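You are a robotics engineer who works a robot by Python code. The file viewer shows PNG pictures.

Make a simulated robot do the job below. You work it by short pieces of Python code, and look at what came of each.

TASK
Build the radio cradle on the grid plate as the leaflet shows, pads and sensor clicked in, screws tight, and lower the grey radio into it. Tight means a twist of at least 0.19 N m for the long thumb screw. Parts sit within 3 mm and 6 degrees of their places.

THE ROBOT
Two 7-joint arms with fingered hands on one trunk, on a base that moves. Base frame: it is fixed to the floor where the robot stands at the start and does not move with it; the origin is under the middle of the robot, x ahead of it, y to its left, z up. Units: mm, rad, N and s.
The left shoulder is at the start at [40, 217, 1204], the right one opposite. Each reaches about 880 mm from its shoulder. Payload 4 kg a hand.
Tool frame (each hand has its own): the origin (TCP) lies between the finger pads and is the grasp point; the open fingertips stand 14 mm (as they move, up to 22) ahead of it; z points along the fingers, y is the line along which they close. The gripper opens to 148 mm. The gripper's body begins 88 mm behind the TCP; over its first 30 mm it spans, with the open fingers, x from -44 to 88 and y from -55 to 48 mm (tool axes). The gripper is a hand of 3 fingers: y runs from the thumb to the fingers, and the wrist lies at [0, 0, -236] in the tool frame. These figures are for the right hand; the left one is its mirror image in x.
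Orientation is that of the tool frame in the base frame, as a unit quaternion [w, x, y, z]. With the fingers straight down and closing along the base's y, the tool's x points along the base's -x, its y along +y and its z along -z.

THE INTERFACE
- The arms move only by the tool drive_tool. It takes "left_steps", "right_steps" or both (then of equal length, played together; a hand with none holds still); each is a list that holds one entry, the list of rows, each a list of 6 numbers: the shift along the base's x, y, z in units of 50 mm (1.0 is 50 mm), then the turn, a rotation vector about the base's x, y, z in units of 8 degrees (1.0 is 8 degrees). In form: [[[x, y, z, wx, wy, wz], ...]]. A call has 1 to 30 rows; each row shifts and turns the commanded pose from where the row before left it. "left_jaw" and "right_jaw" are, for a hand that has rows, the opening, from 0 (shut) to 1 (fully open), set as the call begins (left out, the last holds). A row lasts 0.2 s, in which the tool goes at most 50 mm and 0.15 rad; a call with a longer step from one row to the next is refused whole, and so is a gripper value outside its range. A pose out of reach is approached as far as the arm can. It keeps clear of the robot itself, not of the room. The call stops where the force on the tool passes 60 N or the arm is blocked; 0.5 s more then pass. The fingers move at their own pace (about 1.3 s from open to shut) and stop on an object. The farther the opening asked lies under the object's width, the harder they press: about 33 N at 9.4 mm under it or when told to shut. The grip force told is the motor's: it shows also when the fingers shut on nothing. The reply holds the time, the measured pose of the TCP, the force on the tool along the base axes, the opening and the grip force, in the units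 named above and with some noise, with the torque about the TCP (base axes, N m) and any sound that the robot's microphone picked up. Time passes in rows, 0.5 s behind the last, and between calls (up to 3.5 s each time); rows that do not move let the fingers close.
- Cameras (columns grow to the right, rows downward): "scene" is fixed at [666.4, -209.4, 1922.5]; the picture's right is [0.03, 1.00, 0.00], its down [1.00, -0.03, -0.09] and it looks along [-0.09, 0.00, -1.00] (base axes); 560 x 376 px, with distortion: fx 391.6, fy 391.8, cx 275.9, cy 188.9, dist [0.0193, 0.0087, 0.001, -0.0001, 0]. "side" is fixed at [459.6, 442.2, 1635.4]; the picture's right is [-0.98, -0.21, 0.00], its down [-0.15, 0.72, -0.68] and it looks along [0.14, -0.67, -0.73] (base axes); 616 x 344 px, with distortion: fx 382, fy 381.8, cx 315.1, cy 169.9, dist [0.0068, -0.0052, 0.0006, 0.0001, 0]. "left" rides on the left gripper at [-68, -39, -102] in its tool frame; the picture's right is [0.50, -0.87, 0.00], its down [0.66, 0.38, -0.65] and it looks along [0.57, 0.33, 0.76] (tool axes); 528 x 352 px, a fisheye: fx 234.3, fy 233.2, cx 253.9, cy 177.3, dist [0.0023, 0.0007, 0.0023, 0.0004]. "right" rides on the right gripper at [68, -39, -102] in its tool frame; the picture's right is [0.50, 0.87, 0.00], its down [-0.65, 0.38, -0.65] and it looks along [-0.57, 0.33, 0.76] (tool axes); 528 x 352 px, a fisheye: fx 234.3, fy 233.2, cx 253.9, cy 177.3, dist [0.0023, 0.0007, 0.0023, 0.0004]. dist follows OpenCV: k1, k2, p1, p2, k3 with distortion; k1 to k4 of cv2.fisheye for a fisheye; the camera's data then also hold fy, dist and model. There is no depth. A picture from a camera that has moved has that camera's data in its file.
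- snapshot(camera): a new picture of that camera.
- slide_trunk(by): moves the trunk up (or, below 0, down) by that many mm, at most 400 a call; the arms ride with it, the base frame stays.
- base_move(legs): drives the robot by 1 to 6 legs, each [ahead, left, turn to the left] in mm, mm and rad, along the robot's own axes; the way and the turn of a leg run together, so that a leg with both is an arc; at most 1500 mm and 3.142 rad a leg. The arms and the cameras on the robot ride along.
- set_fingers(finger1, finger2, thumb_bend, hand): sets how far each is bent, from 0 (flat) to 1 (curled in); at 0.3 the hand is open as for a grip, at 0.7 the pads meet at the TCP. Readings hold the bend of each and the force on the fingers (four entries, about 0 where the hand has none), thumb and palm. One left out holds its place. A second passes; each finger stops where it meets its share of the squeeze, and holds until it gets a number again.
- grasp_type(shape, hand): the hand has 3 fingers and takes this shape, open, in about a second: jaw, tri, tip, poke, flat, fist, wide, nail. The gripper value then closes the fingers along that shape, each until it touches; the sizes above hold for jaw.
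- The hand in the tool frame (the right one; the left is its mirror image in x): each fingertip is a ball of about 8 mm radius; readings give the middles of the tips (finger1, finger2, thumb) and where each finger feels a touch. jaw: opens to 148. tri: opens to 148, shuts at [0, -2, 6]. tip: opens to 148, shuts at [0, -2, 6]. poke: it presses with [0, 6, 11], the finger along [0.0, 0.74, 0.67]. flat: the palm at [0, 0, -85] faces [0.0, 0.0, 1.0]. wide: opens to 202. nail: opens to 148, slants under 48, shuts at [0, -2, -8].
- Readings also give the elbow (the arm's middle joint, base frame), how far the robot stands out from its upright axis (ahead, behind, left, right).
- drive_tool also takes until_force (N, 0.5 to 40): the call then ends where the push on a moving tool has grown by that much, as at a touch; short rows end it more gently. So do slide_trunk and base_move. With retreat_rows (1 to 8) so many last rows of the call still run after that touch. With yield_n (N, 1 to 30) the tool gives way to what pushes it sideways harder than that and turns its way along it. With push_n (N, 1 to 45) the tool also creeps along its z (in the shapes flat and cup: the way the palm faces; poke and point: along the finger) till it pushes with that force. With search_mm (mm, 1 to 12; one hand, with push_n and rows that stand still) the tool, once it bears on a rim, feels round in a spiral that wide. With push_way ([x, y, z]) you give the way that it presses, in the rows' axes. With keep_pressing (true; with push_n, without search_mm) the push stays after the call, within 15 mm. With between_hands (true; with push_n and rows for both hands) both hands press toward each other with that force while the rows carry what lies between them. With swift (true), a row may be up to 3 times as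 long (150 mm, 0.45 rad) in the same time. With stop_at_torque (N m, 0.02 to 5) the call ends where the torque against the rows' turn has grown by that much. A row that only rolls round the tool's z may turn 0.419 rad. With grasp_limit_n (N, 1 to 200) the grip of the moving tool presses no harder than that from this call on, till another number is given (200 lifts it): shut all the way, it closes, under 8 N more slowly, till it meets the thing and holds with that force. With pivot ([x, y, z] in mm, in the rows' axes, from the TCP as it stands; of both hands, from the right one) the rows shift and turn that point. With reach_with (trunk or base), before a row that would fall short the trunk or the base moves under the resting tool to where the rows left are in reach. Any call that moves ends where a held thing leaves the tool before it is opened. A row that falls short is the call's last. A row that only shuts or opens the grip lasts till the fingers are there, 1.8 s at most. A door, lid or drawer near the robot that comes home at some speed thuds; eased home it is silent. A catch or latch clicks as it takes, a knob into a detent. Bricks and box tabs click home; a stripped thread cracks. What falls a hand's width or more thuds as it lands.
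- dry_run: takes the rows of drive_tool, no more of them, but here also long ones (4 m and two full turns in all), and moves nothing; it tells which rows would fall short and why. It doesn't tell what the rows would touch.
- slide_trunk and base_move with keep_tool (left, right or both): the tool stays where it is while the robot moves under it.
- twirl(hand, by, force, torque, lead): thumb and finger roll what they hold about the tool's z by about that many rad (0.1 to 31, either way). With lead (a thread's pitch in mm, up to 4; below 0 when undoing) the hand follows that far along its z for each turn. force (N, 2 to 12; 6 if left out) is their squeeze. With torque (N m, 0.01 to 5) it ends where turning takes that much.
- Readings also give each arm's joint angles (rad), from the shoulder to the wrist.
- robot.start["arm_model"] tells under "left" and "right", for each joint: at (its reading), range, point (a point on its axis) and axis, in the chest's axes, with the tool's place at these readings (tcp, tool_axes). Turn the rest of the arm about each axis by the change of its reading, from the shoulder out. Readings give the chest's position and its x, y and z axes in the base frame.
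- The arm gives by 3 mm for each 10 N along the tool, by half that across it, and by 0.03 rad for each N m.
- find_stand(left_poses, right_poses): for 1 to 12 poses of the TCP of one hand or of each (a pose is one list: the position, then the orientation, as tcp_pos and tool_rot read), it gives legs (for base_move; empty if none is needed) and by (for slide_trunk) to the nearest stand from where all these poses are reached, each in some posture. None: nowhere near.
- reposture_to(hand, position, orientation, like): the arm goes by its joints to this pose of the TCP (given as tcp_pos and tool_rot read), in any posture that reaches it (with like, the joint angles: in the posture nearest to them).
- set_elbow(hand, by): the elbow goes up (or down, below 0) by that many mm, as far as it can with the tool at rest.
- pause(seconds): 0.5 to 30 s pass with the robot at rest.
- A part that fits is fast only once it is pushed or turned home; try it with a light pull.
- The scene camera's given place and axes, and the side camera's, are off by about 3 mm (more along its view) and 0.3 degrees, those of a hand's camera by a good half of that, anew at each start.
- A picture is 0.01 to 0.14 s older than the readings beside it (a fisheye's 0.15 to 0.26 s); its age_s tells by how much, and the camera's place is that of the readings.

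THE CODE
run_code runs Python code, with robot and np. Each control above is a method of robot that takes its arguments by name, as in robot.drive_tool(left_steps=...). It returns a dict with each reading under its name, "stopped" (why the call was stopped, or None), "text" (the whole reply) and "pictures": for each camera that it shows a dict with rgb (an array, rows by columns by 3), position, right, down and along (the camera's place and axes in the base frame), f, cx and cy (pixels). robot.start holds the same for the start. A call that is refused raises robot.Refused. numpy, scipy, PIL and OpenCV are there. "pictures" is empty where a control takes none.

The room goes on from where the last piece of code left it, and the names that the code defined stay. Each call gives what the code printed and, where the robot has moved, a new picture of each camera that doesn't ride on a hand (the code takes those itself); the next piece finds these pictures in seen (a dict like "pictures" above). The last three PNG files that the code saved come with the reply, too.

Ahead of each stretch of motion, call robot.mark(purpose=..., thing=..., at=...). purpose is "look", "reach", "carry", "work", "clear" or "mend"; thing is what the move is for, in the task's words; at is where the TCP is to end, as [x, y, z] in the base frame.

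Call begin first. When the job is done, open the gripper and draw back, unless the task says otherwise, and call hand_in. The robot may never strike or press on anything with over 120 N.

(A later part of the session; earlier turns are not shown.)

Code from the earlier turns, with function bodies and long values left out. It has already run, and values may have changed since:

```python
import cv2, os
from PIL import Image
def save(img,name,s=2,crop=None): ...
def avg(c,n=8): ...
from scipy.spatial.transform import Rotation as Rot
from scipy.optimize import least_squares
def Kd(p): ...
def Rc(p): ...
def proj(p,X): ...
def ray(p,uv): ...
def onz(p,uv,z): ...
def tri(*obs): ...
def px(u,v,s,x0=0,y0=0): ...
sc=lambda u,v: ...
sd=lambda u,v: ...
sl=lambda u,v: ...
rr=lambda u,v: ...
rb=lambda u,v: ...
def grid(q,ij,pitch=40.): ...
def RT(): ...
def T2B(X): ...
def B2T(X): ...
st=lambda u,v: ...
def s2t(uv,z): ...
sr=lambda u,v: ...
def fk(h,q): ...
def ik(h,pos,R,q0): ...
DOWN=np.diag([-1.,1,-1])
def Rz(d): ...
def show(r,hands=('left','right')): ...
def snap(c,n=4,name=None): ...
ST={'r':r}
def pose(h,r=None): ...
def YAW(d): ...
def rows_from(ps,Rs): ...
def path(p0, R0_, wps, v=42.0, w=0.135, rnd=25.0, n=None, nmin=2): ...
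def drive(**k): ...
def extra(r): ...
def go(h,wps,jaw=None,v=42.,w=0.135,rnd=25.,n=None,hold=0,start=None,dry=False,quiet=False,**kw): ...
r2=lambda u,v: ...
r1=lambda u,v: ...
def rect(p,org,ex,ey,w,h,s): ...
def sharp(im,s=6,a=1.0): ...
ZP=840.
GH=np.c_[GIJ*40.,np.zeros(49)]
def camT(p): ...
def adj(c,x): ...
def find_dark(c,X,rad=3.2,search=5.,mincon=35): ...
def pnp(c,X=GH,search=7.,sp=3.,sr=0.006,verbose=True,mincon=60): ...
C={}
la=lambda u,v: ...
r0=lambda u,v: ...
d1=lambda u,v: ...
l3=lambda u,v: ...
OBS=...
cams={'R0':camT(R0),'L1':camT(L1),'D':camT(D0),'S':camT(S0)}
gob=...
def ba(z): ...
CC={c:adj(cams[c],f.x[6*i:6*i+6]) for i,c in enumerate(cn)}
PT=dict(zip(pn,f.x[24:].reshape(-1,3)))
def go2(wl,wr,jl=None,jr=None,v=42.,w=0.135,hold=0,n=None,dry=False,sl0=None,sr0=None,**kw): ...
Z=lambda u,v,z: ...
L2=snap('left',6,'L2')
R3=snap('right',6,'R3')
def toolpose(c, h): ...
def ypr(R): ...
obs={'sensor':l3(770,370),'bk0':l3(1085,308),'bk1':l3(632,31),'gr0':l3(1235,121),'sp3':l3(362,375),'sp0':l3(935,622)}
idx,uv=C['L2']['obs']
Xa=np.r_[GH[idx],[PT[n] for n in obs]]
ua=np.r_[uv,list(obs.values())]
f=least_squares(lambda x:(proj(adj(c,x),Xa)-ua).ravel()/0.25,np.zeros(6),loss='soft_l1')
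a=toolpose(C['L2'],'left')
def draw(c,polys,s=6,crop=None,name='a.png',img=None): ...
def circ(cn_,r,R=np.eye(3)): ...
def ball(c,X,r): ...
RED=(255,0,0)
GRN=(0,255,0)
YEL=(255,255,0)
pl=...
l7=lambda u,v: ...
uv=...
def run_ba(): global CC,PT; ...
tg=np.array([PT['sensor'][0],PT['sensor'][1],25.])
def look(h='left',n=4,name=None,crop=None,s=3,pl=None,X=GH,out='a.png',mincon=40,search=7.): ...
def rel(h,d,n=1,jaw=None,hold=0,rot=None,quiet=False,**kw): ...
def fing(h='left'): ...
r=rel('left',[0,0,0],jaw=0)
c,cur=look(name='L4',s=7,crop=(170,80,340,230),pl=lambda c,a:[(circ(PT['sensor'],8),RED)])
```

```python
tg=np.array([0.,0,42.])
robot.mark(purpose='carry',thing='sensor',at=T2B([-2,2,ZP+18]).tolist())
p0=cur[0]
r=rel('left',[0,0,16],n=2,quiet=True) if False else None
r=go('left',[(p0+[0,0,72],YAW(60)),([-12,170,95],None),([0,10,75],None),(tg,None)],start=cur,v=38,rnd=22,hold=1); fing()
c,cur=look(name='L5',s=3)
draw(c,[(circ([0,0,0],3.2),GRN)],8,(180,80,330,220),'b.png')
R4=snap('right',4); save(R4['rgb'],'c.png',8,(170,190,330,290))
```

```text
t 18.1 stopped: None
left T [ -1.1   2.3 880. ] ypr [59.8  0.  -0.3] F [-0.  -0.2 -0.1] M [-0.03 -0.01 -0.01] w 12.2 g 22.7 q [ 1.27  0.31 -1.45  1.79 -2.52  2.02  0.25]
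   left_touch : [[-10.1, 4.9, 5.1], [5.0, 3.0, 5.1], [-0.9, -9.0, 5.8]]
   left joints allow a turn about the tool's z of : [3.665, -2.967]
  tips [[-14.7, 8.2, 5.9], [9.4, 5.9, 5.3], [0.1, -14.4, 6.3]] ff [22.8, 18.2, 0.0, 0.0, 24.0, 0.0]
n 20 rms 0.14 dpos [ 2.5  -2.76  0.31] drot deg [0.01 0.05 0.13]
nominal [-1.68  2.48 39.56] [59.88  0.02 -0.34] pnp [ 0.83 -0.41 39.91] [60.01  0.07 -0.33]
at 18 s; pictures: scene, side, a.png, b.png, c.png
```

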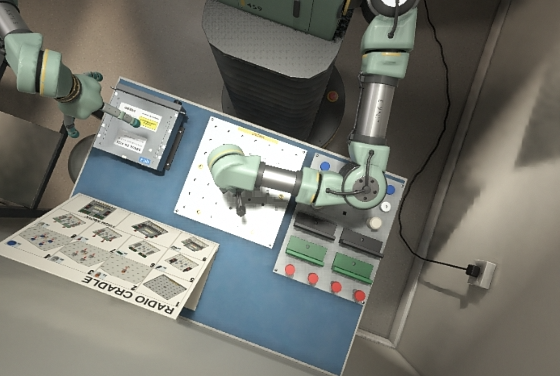

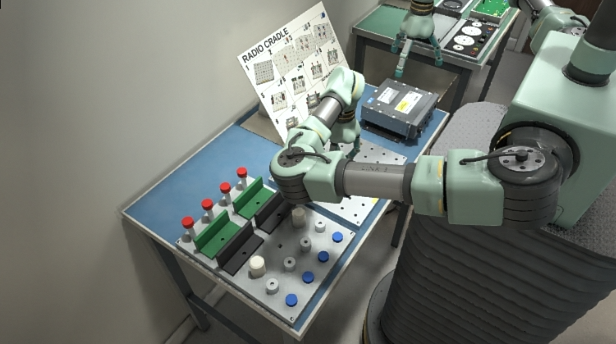

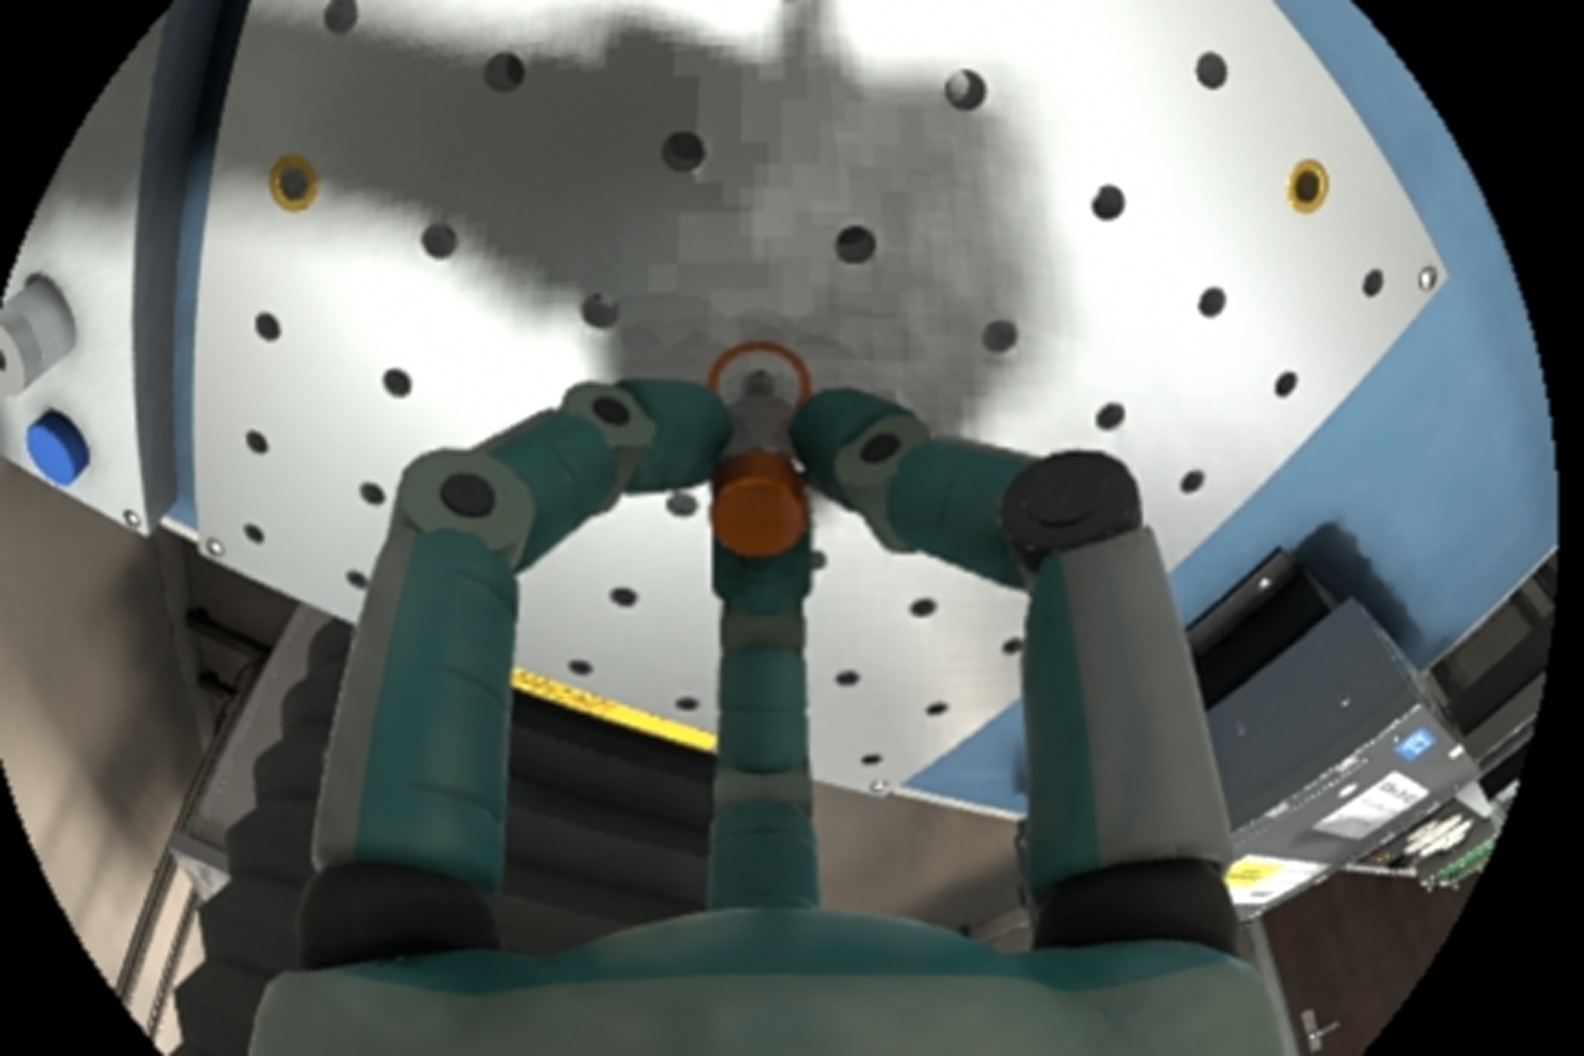

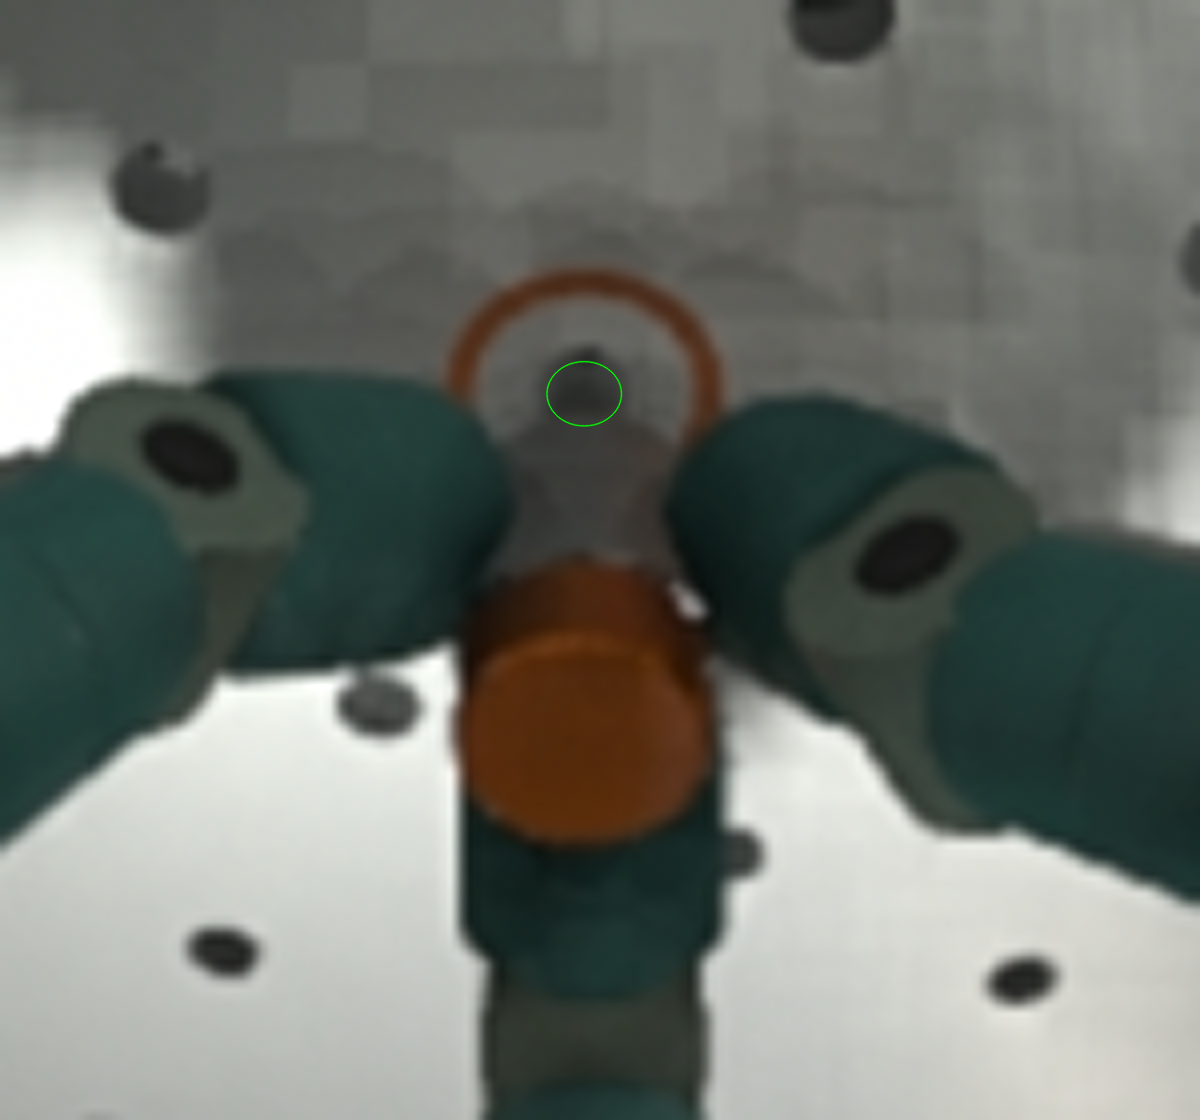

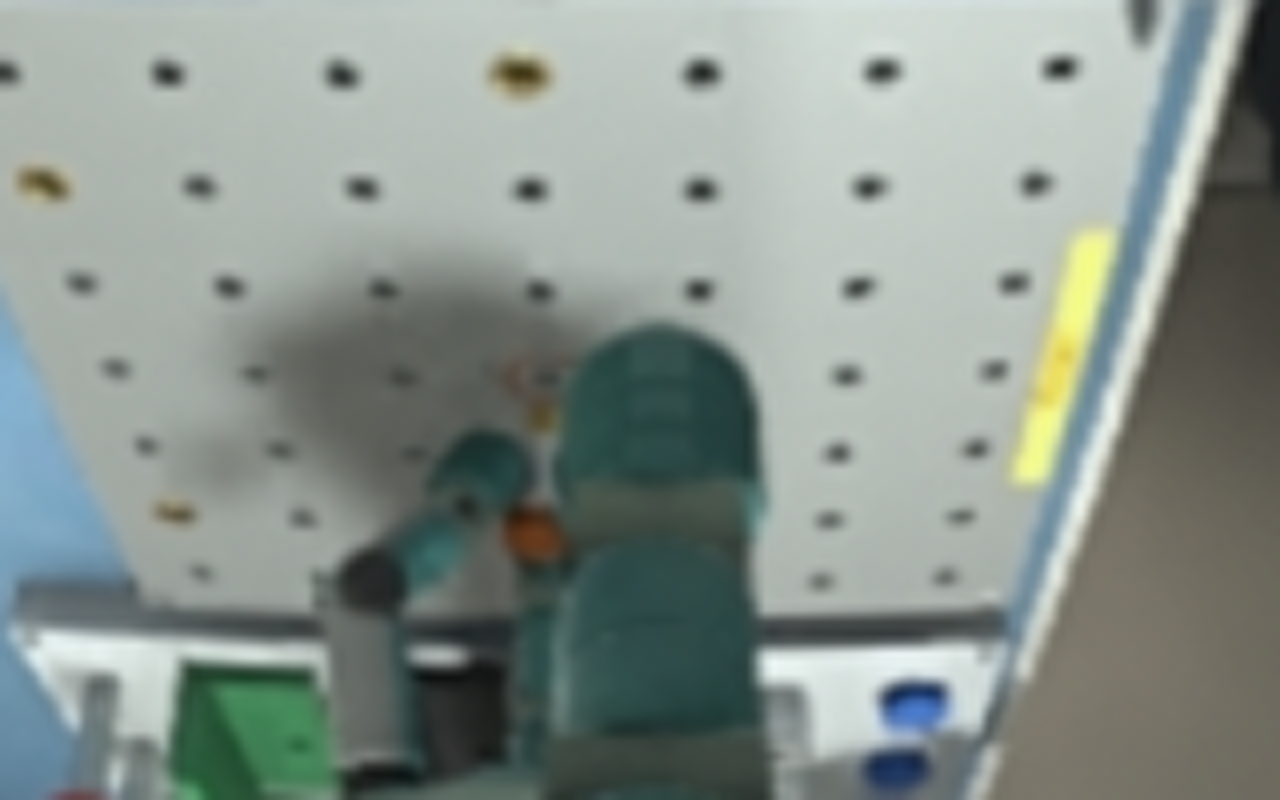

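```python
b8=lambda u,v:px(u,v,8,180,80)
top=onz(c,b8(581,742),cur[0][2]-21.14+29.6)[0]; bot=onz(c,b8(590,418),cur[0][2]-21.14+3)[0]
dirc=np.array([np.cos(np.radians(30)),np.sin(np.radians(30)),0])
print('top',top,'bottom centre',bot-9*dirc)
c3=C['L3']; print('check on tray',onz(c3,l3(762,385),3)[0]-9*dirc, onz(c3,l3(760,503),29.6)[0])
cr=pnp(camT(R4),mincon=30); print('pin from right',[onz(cr,px(541,v,8,170,190),z)[0] for v,z in[(402,13),(430,21.8)]], onz(cr,px(535,543,8,170,190),48.4))
# finger profile: joints of finger1 in its plane
def fingerpt(cam,tp,uv,side=9.):
    e=tp[1]@np.array([-0.866,0.5,0]); nrm=tp[1]@np.array([-0.5,-0.866,0]); v=ray(cam,uv)[0]
    t=((tp[0]+side*nrm-cam['position'])@nrm)/(v@nrm); X=cam['position']+t*v-tp[0]
    return round(X@e,1),round(X@tp[1][:,2],1)
for nm,a,b in [('L1',(333,319),(290,472)),('L2',(557,391),(411,481)),('L5',(611,410),(468,494))]:
    cam=C[nm]; tp=toolpose(cam,'left'); print(nm,'distal',fingerpt(cam,tp,l3(*a)),'middle',fingerpt(cam,tp,l3(*b),10))
```

```text
top [ 0.92  0.71 48.37] bottom centre [ 1.17  0.1  21.77]
check on tray [-14.8  299.67   3.  ] [-15.4  299.61  29.6 ]
n 30 rms 0.1 dpos [-0.16 -3.81  0.87] drot deg [ 0.12  0.2  -0.08]
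pin from right [array([ 1.1 , -8.28, 13.  ]), array([ 0.78, -8.35, 21.8 ])] [[ 2.18  4.61 48.4 ]]
L1 distal (np.float64(76.3), np.float64(-17.8)) middle (np.float64(64.8), np.float64(-49.1))
L2 distal (np.float64(40.8), np.float64(-11.7)) middle (np.float64(52.0), np.float64(-42.8))
L5 distal (np.float64(32.0), np.float64(-10.4)) middle (np.float64(45.3), np.float64(-41.0))
at 18 s; pictures: none, as the robot has not moved
```

```python
def rows(h,ds,hold=0,jaw=None,quiet=False,**kw):
    rw=[[float(x) for x in np.r_[RT()@np.array(d[:3],float)/50,(RT()@np.array(d[3:],float)/8) if len(d)>3 else np.zeros(3)]] for d in ds]+[[0.]*6]*hold
    k={h+'_steps':[rw]}; k.update(kw)
    if jaw is not None: k[h+'_jaw']=float(jaw)
    r=drive(**k)
    if not quiet: show(r,(h,)); extra(r); fing(h)
    return r
def extra(r):
    keys=set(robot.start.keys())
    for k,v in r.items():
        if k not in keys and 'joints allow' not in k and not (k=='right_mean force' and not ST.get('both')): print('  ',k,':',v)
r=rows('left',[[-0.7,0.1,-4],[0,0,-3]]+[[0,0,-2.5]]*7,until_force=5)
c,cur=look(name='L6',s=8,crop=(180,80,330,220))
```

```text
t 20.0 stopped: stopped in row 7 (left hand): the force on the tool changed by as much as was asked; the commanded pose now lies on the row's line, as far along as the tool got
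left T [ -1.9   1.8 866.8] ypr [59.9  0.2 -0.3] F [-2.   0.1  2. ] M [0.04 0.03 0.02] w 13.0 g 31.4 q [ 1.25  0.31 -1.46  1.78 -2.53  2.    0.26]
   left_touch : [[-10.6, 5.2, 5.1], [5.5, 3.1, 5.8], [-0.6, -9.3, 5.7]]
   stopped in row 7 (left hand) : the force on the tool changed by as much as was asked; the commanded pose now lies on the row's line, as far along as the tool got
  tips [[-12.8, 7.8, 5.0], [9.4, 5.9, 5.3], [-0.2, -13.2, 5.1]] ff [31.5, 26.6, 0.1, 0.0, 32.7, 0.0]
n 24 rms 0.28 dpos [ 1.63 -2.28 -0.13] drot deg [-0.02 -0.12  0.2 ]
nominal [-1.31  2.52 28.01] [59.85  0.2  -0.25] pnp [ 0.68 -0.04 27.75] [60.05  0.08 -0.28]
at 20 s; pictures: scene, side, a.png
```

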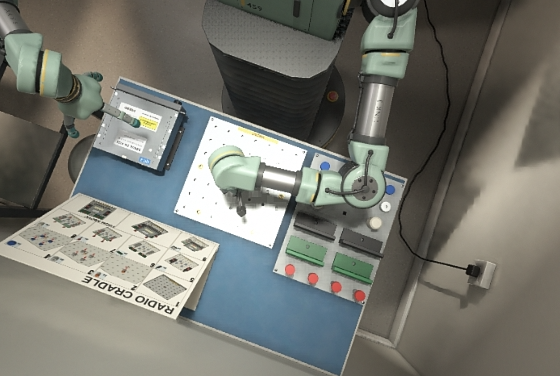

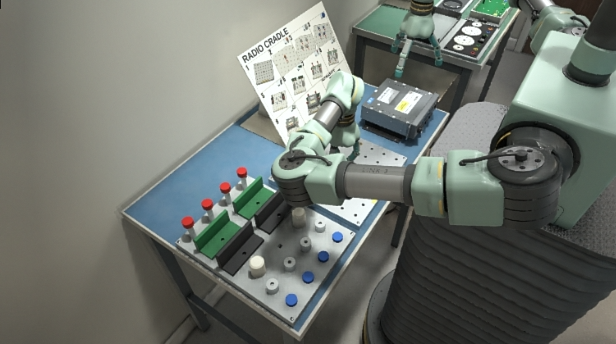

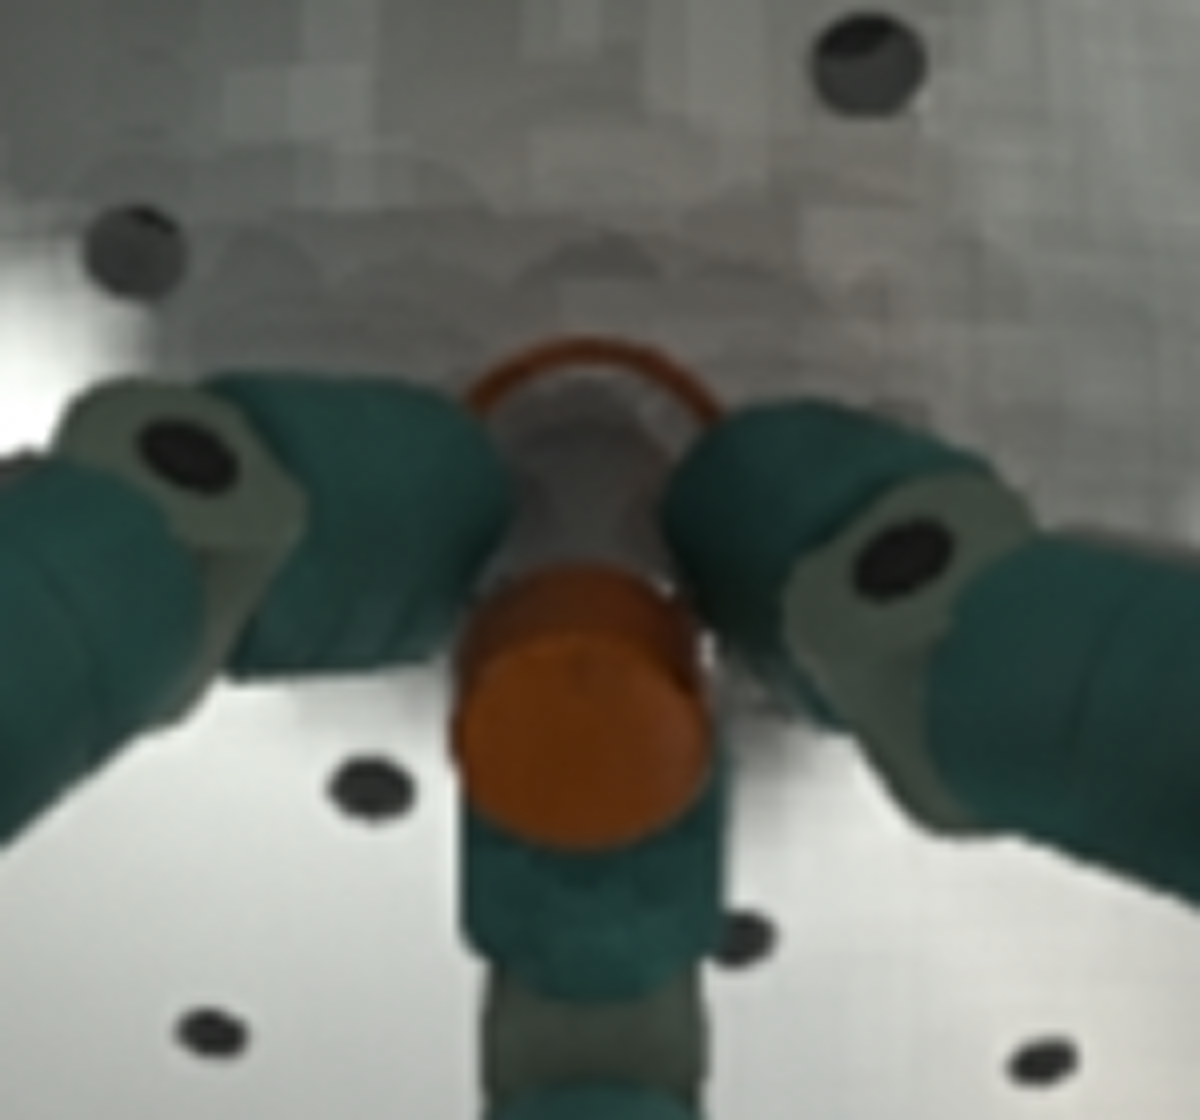

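```python
robot.mark(purpose='work',thing='sensor',at=T2B([-2,2,ZP+18]).tolist())
r=rows('left',[],hold=8,push_n=18,search_mm=2); print(r['text'][:600])
c,cur=look(name='L7',s=8,crop=(180,80,330,220))
```

```text
t 25.1 stopped: stopped in row 8 (left hand): it sank and bears again, or is held from two sides; the commanded pose is now the measured one
left T [ -1.4  -0.2 856.9] ypr [59.8 -0.8  0.1] F [-2.5 -0.5  4.1] M [ 0.06  0.   -0.01] w 14.0 g 33.2 q [ 1.24  0.3  -1.49  1.78 -2.55  1.98  0.28]
   left_mean force : [-1.7, 0.65, 5.14]
   left_touch : [[-8.4, 5.8, 5.1], [5.5, 4.1, 5.2], [-0.3, -7.8, 6.0]]
   the left tool went since the first touch : [-1.3, -1.2, -10.6]
   heard : snap
   stopped in row 8 (left hand) : it sank and bears again, or is held from two sides; the commanded pose is now the measured one
  tips [[-12.8, 8.7, 5.9], [9.4, 5.9, 5.3], [-0.2, -13.2, 5.1]] ff [35.7, 32.9, 0.0, 0.0, 33.2, 0.0]
clock: 25.1
left_tcp_pos: [544.6, -305.7, 856.9]
left_tool_rot: [0.006, -0.327, 0.945, -0.004]
left_force: [-2.5, 0.5, 4.1]
left_mean force: [-1.7, 0.65, 5.14]
left_torque: [0.06, -0.02, -0.01]
left_width: 14.0
left_gripper_force: 33.2
left_shape: jaw
left_bend: [0.67, 0.69, 0.66]
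left_finger forces: [35.7, 32.9, 0.0, 0.0, 33.2, 0.0]
left_fingertips: [[-12.8, 8.7, 5.9], [9.4, 5.9, 5.3], [-0.2, -13.2, 5.1]]
left_touch: [[-8.4, 5.8, 5.1], [5.5, 4.1, 5.2], [-0.3, -7.8, 6.0]]
left_joint angles: [1.241, 0.302, -1.487, 1.777, -2.552, 1.979, 0.276]
left_elbow: [581.4, -25.6, 1092.2]
right_tcp_pos: [3
n 21 rms 0.25 dpos [ 2.68 -2.42  0.84] drot deg [ 0.22 -0.2   0.19]
nominal [-3.5   0.74 16.57] [59.6  -0.87  0.18] pnp [-0.33 -1.5  17.03] [59.79 -1.06  0.41]
at 25 s; pictures: scene, side, a.png
```

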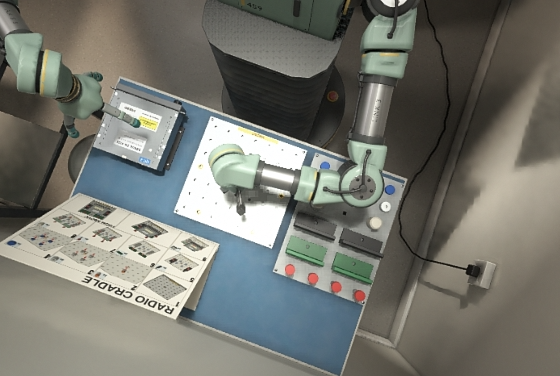

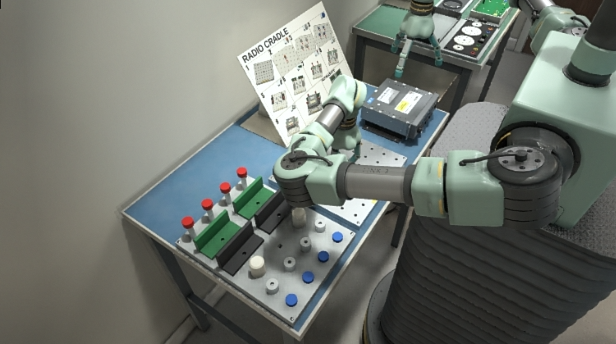

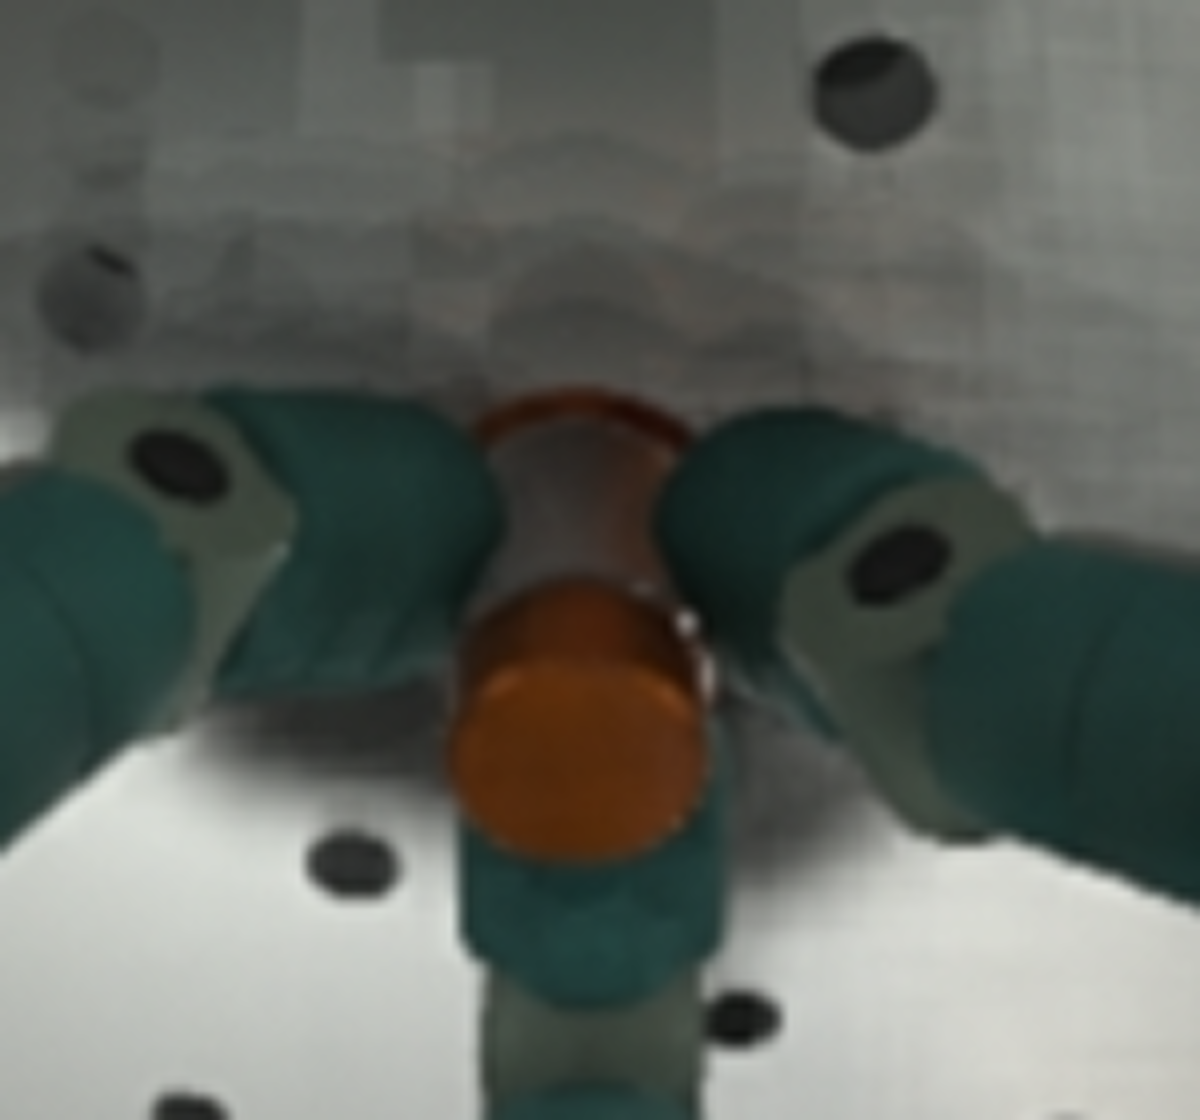

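```python
r=rows('left',[[0,0,1.0]]*4,until_force=8)
def finger_pts(r):
    rs=[16.5,26,82]; d=(np.interp(r,rs,[32,40.8,76.3]),np.interp(r,rs,[-10.4,-11.7,-17.8])); m=(np.interp(r,rs,[45.3,52,64.8]),np.interp(r,rs,[-41,-42.8,-49.1]))
    if r<16.5: d=(d[0]-(16.5-r)*.93,d[1]); m=(m[0]-(16.5-r)*.7,m[1])
    K=np.array([[r,6,8.7],[d[0],d[1],11],[m[0],m[1],12.5],[38,-100,14]]); t=np.linspace(0,3,31)
    return np.c_[[np.interp(t,range(4),K[:,i]) for i in range(3)]].T
def hand_spheres(p,R,opening):
    F=finger_pts(opening/2+8); out=[]
    for az in (30,150,270):
        a=np.radians(az); out.append(np.c_[np.c_[F[:,0]*np.cos(a),F[:,0]*np.sin(a),F[:,1]]@R.T+p,F[:,2]])
    return np.concatenate(out)
def dist(S,ob):
    if ob[0]=='c':
        _,x,y,rad,zt=ob; a=np.hypot(S[:,0]-x,S[:,1]-y)-rad; b=S[:,2]-zt; d=np.hypot(np.maximum(a,0),np.maximum(b,0))+np.minimum(np.maximum(a,b),0)
    else:
        _,x0,x1,y0,y1,zt=ob; q=np.c_[np.maximum(x0-S[:,0],S[:,0]-x1),np.maximum(y0-S[:,1],S[:,1]-y1),S[:,2]-zt]; d=np.linalg.norm(np.maximum(q,0),axis=1)+np.minimum(q.max(1),0)
    return (d-S[:,3]).min()
W={}
for n in PT:
    x,y,z=PT[n]
    if n[:2]=='sp': W[n]=('c',x,y,13,26)
    if n[:3]=='pad': W[n]=('c',x,y,13,11)
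    if n[:4]=='post': W[n]=('c',x,y,16,46)
    if n[:2]=='sc': W[n]=('c',x,y,13.5,67)
    if n[:2]=='bk': W[n]=('b',x+14,x+29,y-56,y+56,52); W[n+'f']=('b',x-13,x+29,y-56,y+56,12)
    if n[:2]=='gr': W[n]=('b',x+22,x+37,y-53,y+53,52); W[n+'f']=('b',x-13,x+37,y-53,y+53,12)
W['sensor']=('c',0,0,9,27)
def clear(p,yaw,op,skip=(),Wd=None):
    S=hand_spheres(np.array(p,float),YAW(yaw),op); d={k:dist(S,o) for k,o in (Wd or W).items() if k not in skip}
    k=min(d,key=d.get); return round(float(d[k]),1),k
W2=dict(W)
for n,t in [('sp0',(40,-40)),('sp1',(-40,-40)),('sp2',(40,40)),('sp3',(-40,40))]:
    print(n,[(y,clear([*PT[n][:2],24],y,36,(n,),W2)) for y in range(-30,91,15)])
    print('   place',t,[(y,clear([*t,21],y,34,(n,),W2)[0]) for y in range(-30,91,15)]); W2[n]=('c',*t,13,23)
```

```text
t 26.2 stopped: None
left T [ -1.5  -0.3 857.2] ypr [59.7 -0.7  0.3] F [-3.1  2.  -3.8] M [0.03 0.01 0.02] w 13.9 g 33.0 q [ 1.24  0.3  -1.49  1.78 -2.55  1.98  0.28]
   left_touch : [[-8.7, 6.3, 4.0], [5.7, 4.3, 5.2], [-0.3, -8.3, 4.8]]
  tips [[-12.8, 8.7, 5.9], [9.4, 5.9, 5.3], [-0.2, -13.2, 5.1]] ff [34.8, 31.8, 0.1, 0.0, 32.2, 0.0]
sp0 [(-30, (-12.0, 'post0')), (-15, (-15.4, 'post0')), (0, (-10.3, 'post0')), (15, (0.8, 'post0')), (30, (3.9, 'pad0')), (45, (5.1, 'sp1')), (60, (2.3, 'sp1')), (75, (-1.2, 'post0')), (90, (-12.0, 'post0'))]
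   place (40, -40) [(-30, 2.0), (-15, -1.5), (0, 2.0), (15, 10.5), (30, 20.5), (45, 30.2), (60, 20.5), (75, 10.5), (90, 2.0)]
sp1 [(-30, (12.4, 'sp2')), (-15, (15.6, 'pad1')), (0, (9.5, 'pad1')), (15, (5.2, 'pad1')), (30, (3.6, 'pad1')), (45, (-0.0, 'post0')), (60, (2.3, 'sp2')), (75, (5.1, 'sp2')), (90, (12.4, 'sp2'))]
   place (-40, -40) [(-30, 17.8), (-15, 10.5), (0, 2.0), (15, -1.5), (30, 2.0), (45, 10.5), (60, 20.5), (75, 20.2), (90, 17.8)]
sp2 [(-30, (12.5, 'sp3')), (-15, (8.5, 'post1')), (0, (0.2, 'post1')), (15, (-1.8, 'post1')), (30, (3.6, 'pad2')), (45, (5.0, 'sp3')), (60, (2.3, 'sp3')), (75, (5.1, 'sp3')), (90, (12.5, 'sp3'))]
   place (40, 40) [(-30, 2.0), (-15, 10.5), (0, 17.8), (15, 20.2), (30, 20.5), (45, 10.5), (60, 2.0), (75, -1.5), (90, 2.0)]
sp3 [(-30, (-9.0, 'post1')), (-15, (2.0, 'post1')), (0, (10.1, 'pad3')), (15, (5.7, 'pad3')), (30, (4.1, 'pad3')), (45, (-1.3, 'post1')), (60, (-11.8, 'post1')), (75, (-14.9, 'post1')), (90, (-9.0, 'post1'))]
   place (-40, 40) [(-30, 17.8), (-15, 20.2), (0, 17.8), (15, 10.5), (30, 2.0), (45, -1.5), (60, 2.0), (75, 10.5), (90, 17.8)]
at 26 s; pictures: scene, side
```

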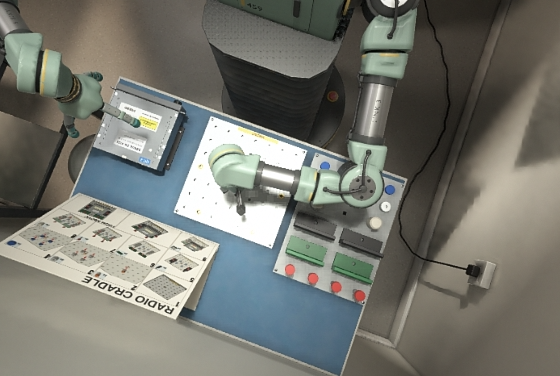

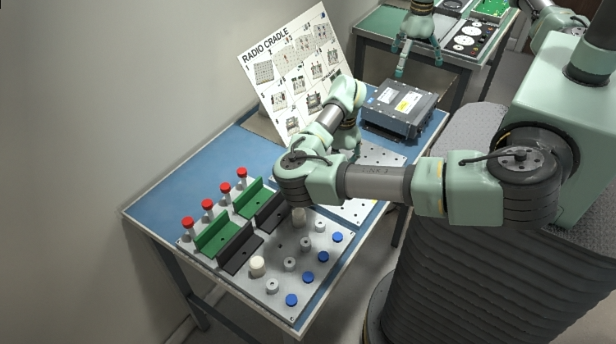

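```python
OFFL=np.array([2.2,-2.3,0.4-ZP])   # plate frame = reading + this (left hand)
def est(h='left'):
    p,R=pose(h); return p+(OFFL if h=='left' else OFFR),R
OFFR=np.array([0.2,-3.5,0.9-ZP])
def atB(p,h='left'): return T2B(np.array(p,float)-(OFFL if h=='left' else OFFR)).round(1).tolist()
def release_and_go(wps,jaw,thing,nxt,start,lift=30,v=42.,jaw2=None):
    p0,R0_=start
    robot.mark(purpose='clear',thing=thing,at=atB(p0+[0,0,lift]))
    r=rows('left',[[0,0,0]],jaw=jaw,quiet=True)
    robot.mark(purpose='reach',thing=nxt,at=atB(wps[-1][0]))
    return go('left',wps,start=start,v=v,rnd=22,hold=1,jaw=jaw2)
robot.mark(purpose='clear',thing='sensor',at=atB([0,0,19]))
r=rows('left',[[0,0,0]],jaw=36/148)
c,cur=look(name='L8',s=8,crop=(180,80,330,220),out='b.png',pl=lambda c,a:[(circ([0,0,26.6],8),GRN)])
tg=np.array([*PT['sp1'][:2],50.])
robot.mark(purpose='reach',thing='spacer',at=atB([*tg[:2],24]))
r=go('left',[(cur[0]+[0,0,55],YAW(60)),([-60,200,85],YAW(85)),(tg+[0,0,28],YAW(90)),(tg,None)],start=cur,rnd=22,hold=1)
c,cur=look(name='L9',s=4,crop=(60,20,460,300),pl=lambda c,a:[(circ(PT[n],13),RED) for n in PT if n[:2] in('sp','pa')]+[(circ([*a[0][:2],26],1),GRN)])
```

```text
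t 28.0 stopped: None
left T [ -1.8  -0.7 857. ] ypr [59.8 -0.8  0.1] F [ 0.2 -0.   0.7] M [0.03 0.01 0.  ] w 37.3 g 0.0 q [ 1.24  0.3  -1.48  1.78 -2.55  1.98  0.28]
   left_mean force : [-0.28, 0.57, 0.36]
  tips [[-22.4, 13.5, 6.6], [22.2, 12.9, 4.5], [-0.2, -26.7, 5.3]] ff [0.0, 0.0, 0.0, 0.0, 0.1, 0.0]
n 19 rms 0.27 dpos [ 1.99 -2.06  0.18] drot deg [-0.03  0.04  0.16]
nominal [-2.46  0.2  17.07] [59.74 -0.93  0.21] pnp [-0.43 -2.11 17.31] [59.9  -0.89  0.18]
t 31.4 stopped: None
left T [-69.1 271.1 890.4] ypr [89.8  0.2 -0.3] F [ 0.3 -0.2  0.1] M [0.02 0.01 0.  ] w 37.1 g 0.1 q [ 1.12  1.09 -1.28  2.2  -2.43  1.94  0.45]
n 22 rms 0.06 dpos [ 2.61 -1.49 -0.25] drot deg [0.1  0.08 0.22]
nominal [-70.13 271.68  51.64] [89.83  0.09 -0.41] pnp [-67.4  270.21  51.33] [90.04  0.17 -0.31]
at 31 s; pictures: scene, side, b.png, a.png
```

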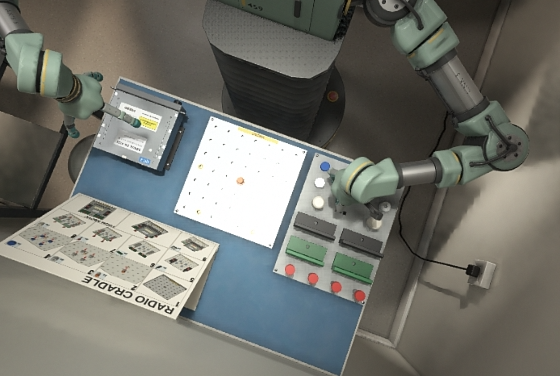

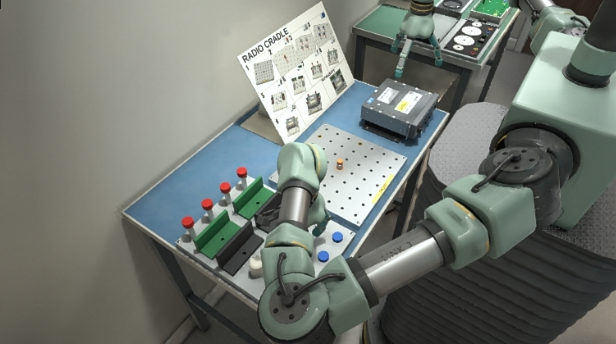

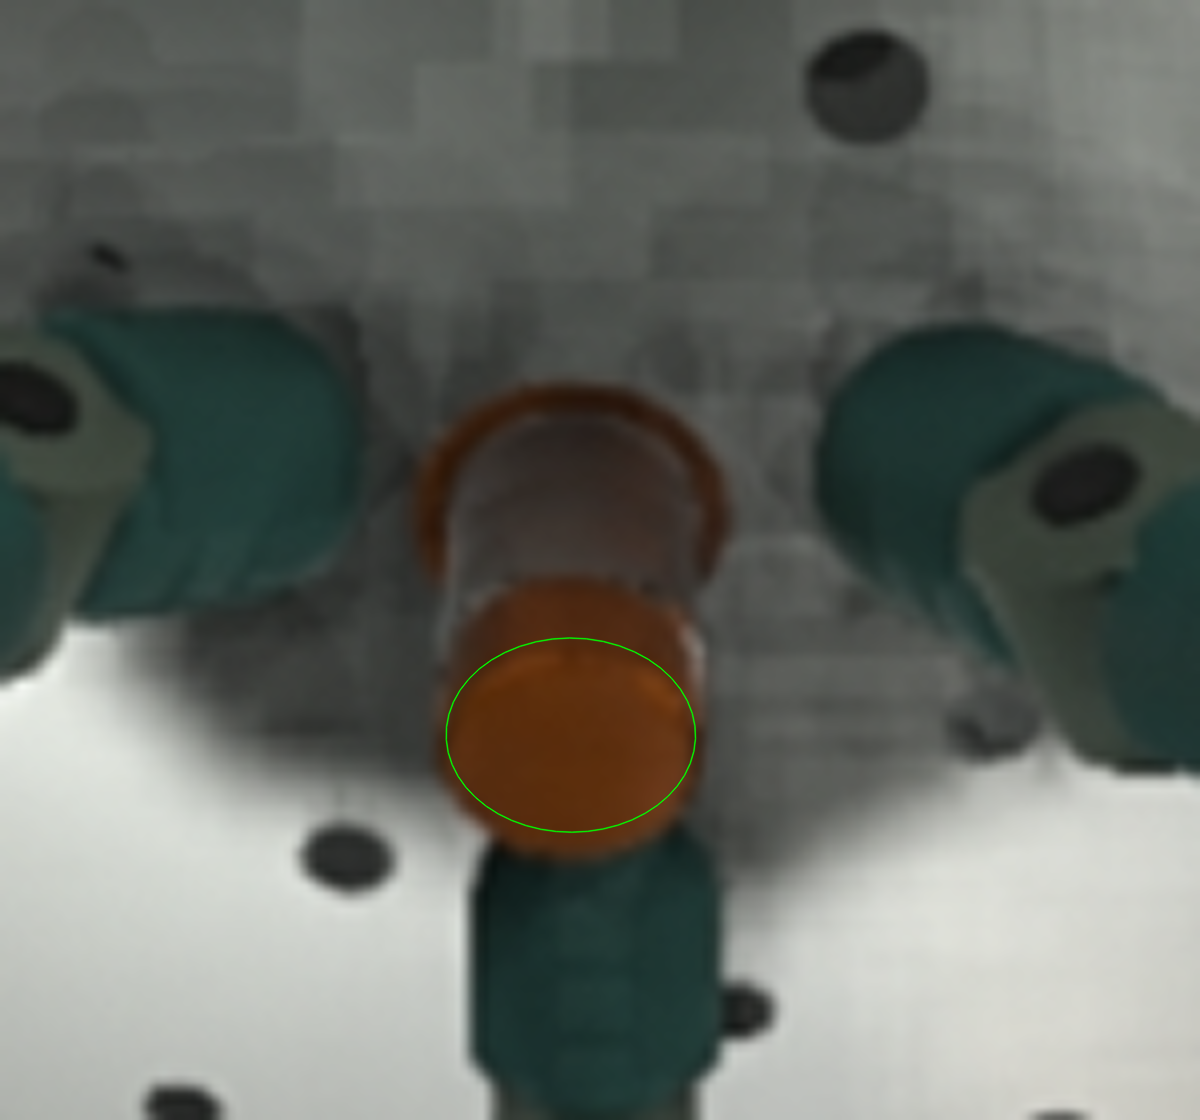

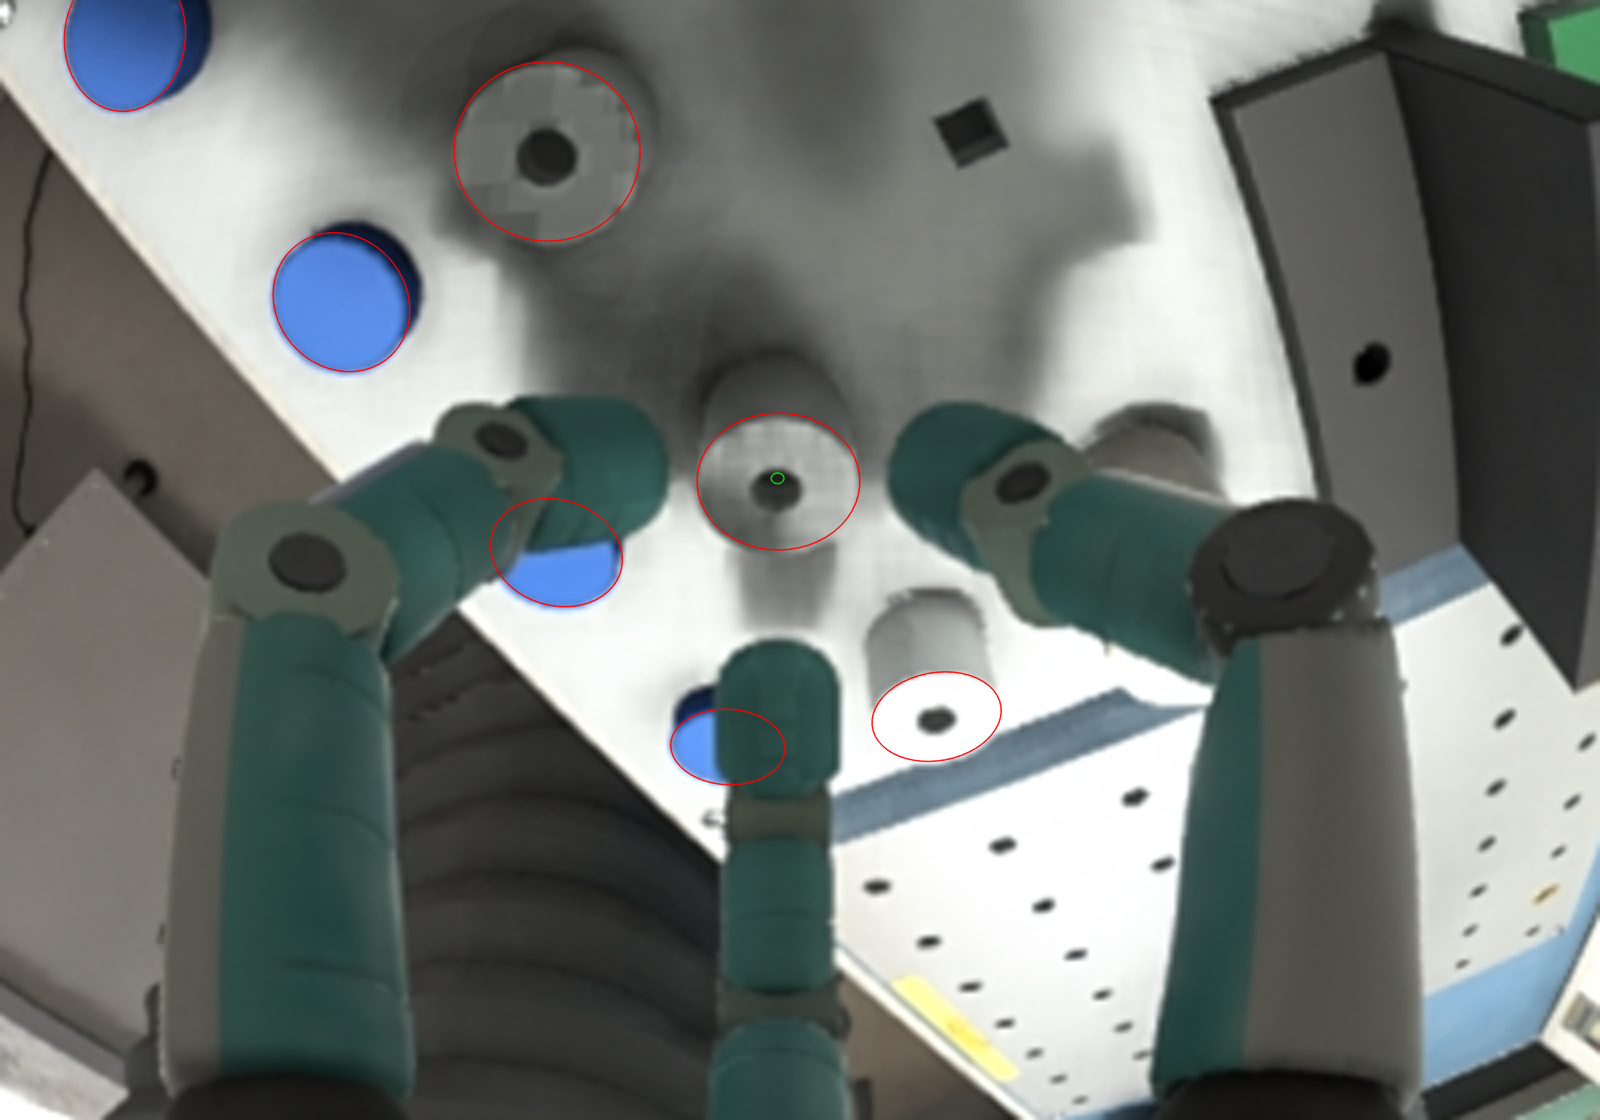

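```python
print('square hole z?',[onz(c,px(971,132,4,60,20),z)[0] for z in (0,2,4)])
tg=np.array([*PT['sp1'][:2],24.])
r=go('left',[(tg,YAW(90))],start=cur,v=16,rnd=5)
r=rows('left',[[0,0,0]],jaw=0)
c,cur=look(name='L10',s=8,crop=(180,80,330,220),out='b.png',pl=lambda c,a:[(circ(PT['sp1'],13),RED)])
G={'z':cur[0][2]}
robot.mark(purpose='carry',thing='spacer',at=atB([-40,-40,22]))
tg=np.array([-40,-40,44.])
r=go('left',[(cur[0]+[0,0,58],YAW(90)),([-55,120,82],None),(tg+[0,0,30],None),(tg,None)],start=cur,v=40,rnd=20,hold=1); fing()
c,cur=look(name='L11',s=8,crop=(180,80,330,220),pl=lambda c,a:[(circ([-40,-40,0],4),GRN),(circ([-40,-40,a[0][2]-G['z']+25.9],13),RED),(circ([-40,-40,a[0][2]-G['z']+2],13),YEL)])
R4=snap('right',4); save(R4['rgb'],'c.png',8,(170,190,330,290))
```

```text
square hole z? [array([-14.97, 299.13,   0.  ]), array([-15.15, 299.65,   2.  ]), array([-15.32, 300.16,   4.  ])]
t 32.9 stopped: None
left T [-70.  269.5 865.2] ypr [89.7 -0.2 -0.1] F [ 0.2  0.1 -0.2] M [0.01 0.01 0.02] w 37.1 g 0.0 q [ 1.06  1.08 -1.3   2.19 -2.47  1.88  0.48]
t 34.2 stopped: None
left T [-69.7 269.6 865.2] ypr [89.7 -0.2 -0.1] F [-0.3  0.2  0.2] M [0.01 0.   0.01] w 19.9 g 23.0 q [ 1.06  1.08 -1.3   2.19 -2.47  1.88  0.48]
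   left_mean force : [0.25, 0.09, 0.3]
   left_touch : [[-12.1, 8.2, 7.1], [9.8, 5.7, 7.1], [-1.3, -13.2, 6.0]]
  tips [[-14.9, 10.0, 6.2], [13.5, 7.8, 5.2], [-0.5, -16.8, 5.1]] ff [21.4, 18.9, 0.1, 0.1, 21.2, 0.1]
n 22 rms 0.09 dpos [ 1.69 -2.71  0.15] drot deg [0.1  0.04 0.07]
nominal [-70.07 270.62  24.99] [89.9  -0.26 -0.22] pnp [-68.36 268.05  25.05] [89.97 -0.22 -0.12]
t 38.1 stopped: None
left T [-42.1 -38.2 882.6] ypr [89.8  0.   0.2] F [ 0.1  0.  -0.7] M [0.   0.02 0.02] w 19.9 g 23.1 q [ 1.27  0.22 -1.48  1.86 -2.55  2.07  0.92]
   left_touch : [[-11.6, 8.0, 7.5], [9.2, 5.7, 5.4], [-0.8, -13.2, 5.5]]
  tips [[-15.9, 8.9, 5.8], [12.4, 8.1, 4.6], [-0.5, -16.8, 5.1]] ff [23.4, 18.0, 0.1, 0.0, 21.8, 0.1]
n 17 rms 0.11 dpos [ 2.07 -3.66  0.66] drot deg [0.15 0.13 0.18]
nominal [-42.48 -36.34  43.13] [89.83 -0.04  0.03] pnp [-40.44 -39.85  43.71] [90.01  0.09  0.18]
at 38 s; pictures: scene, side, b.png, a.png, c.png
```

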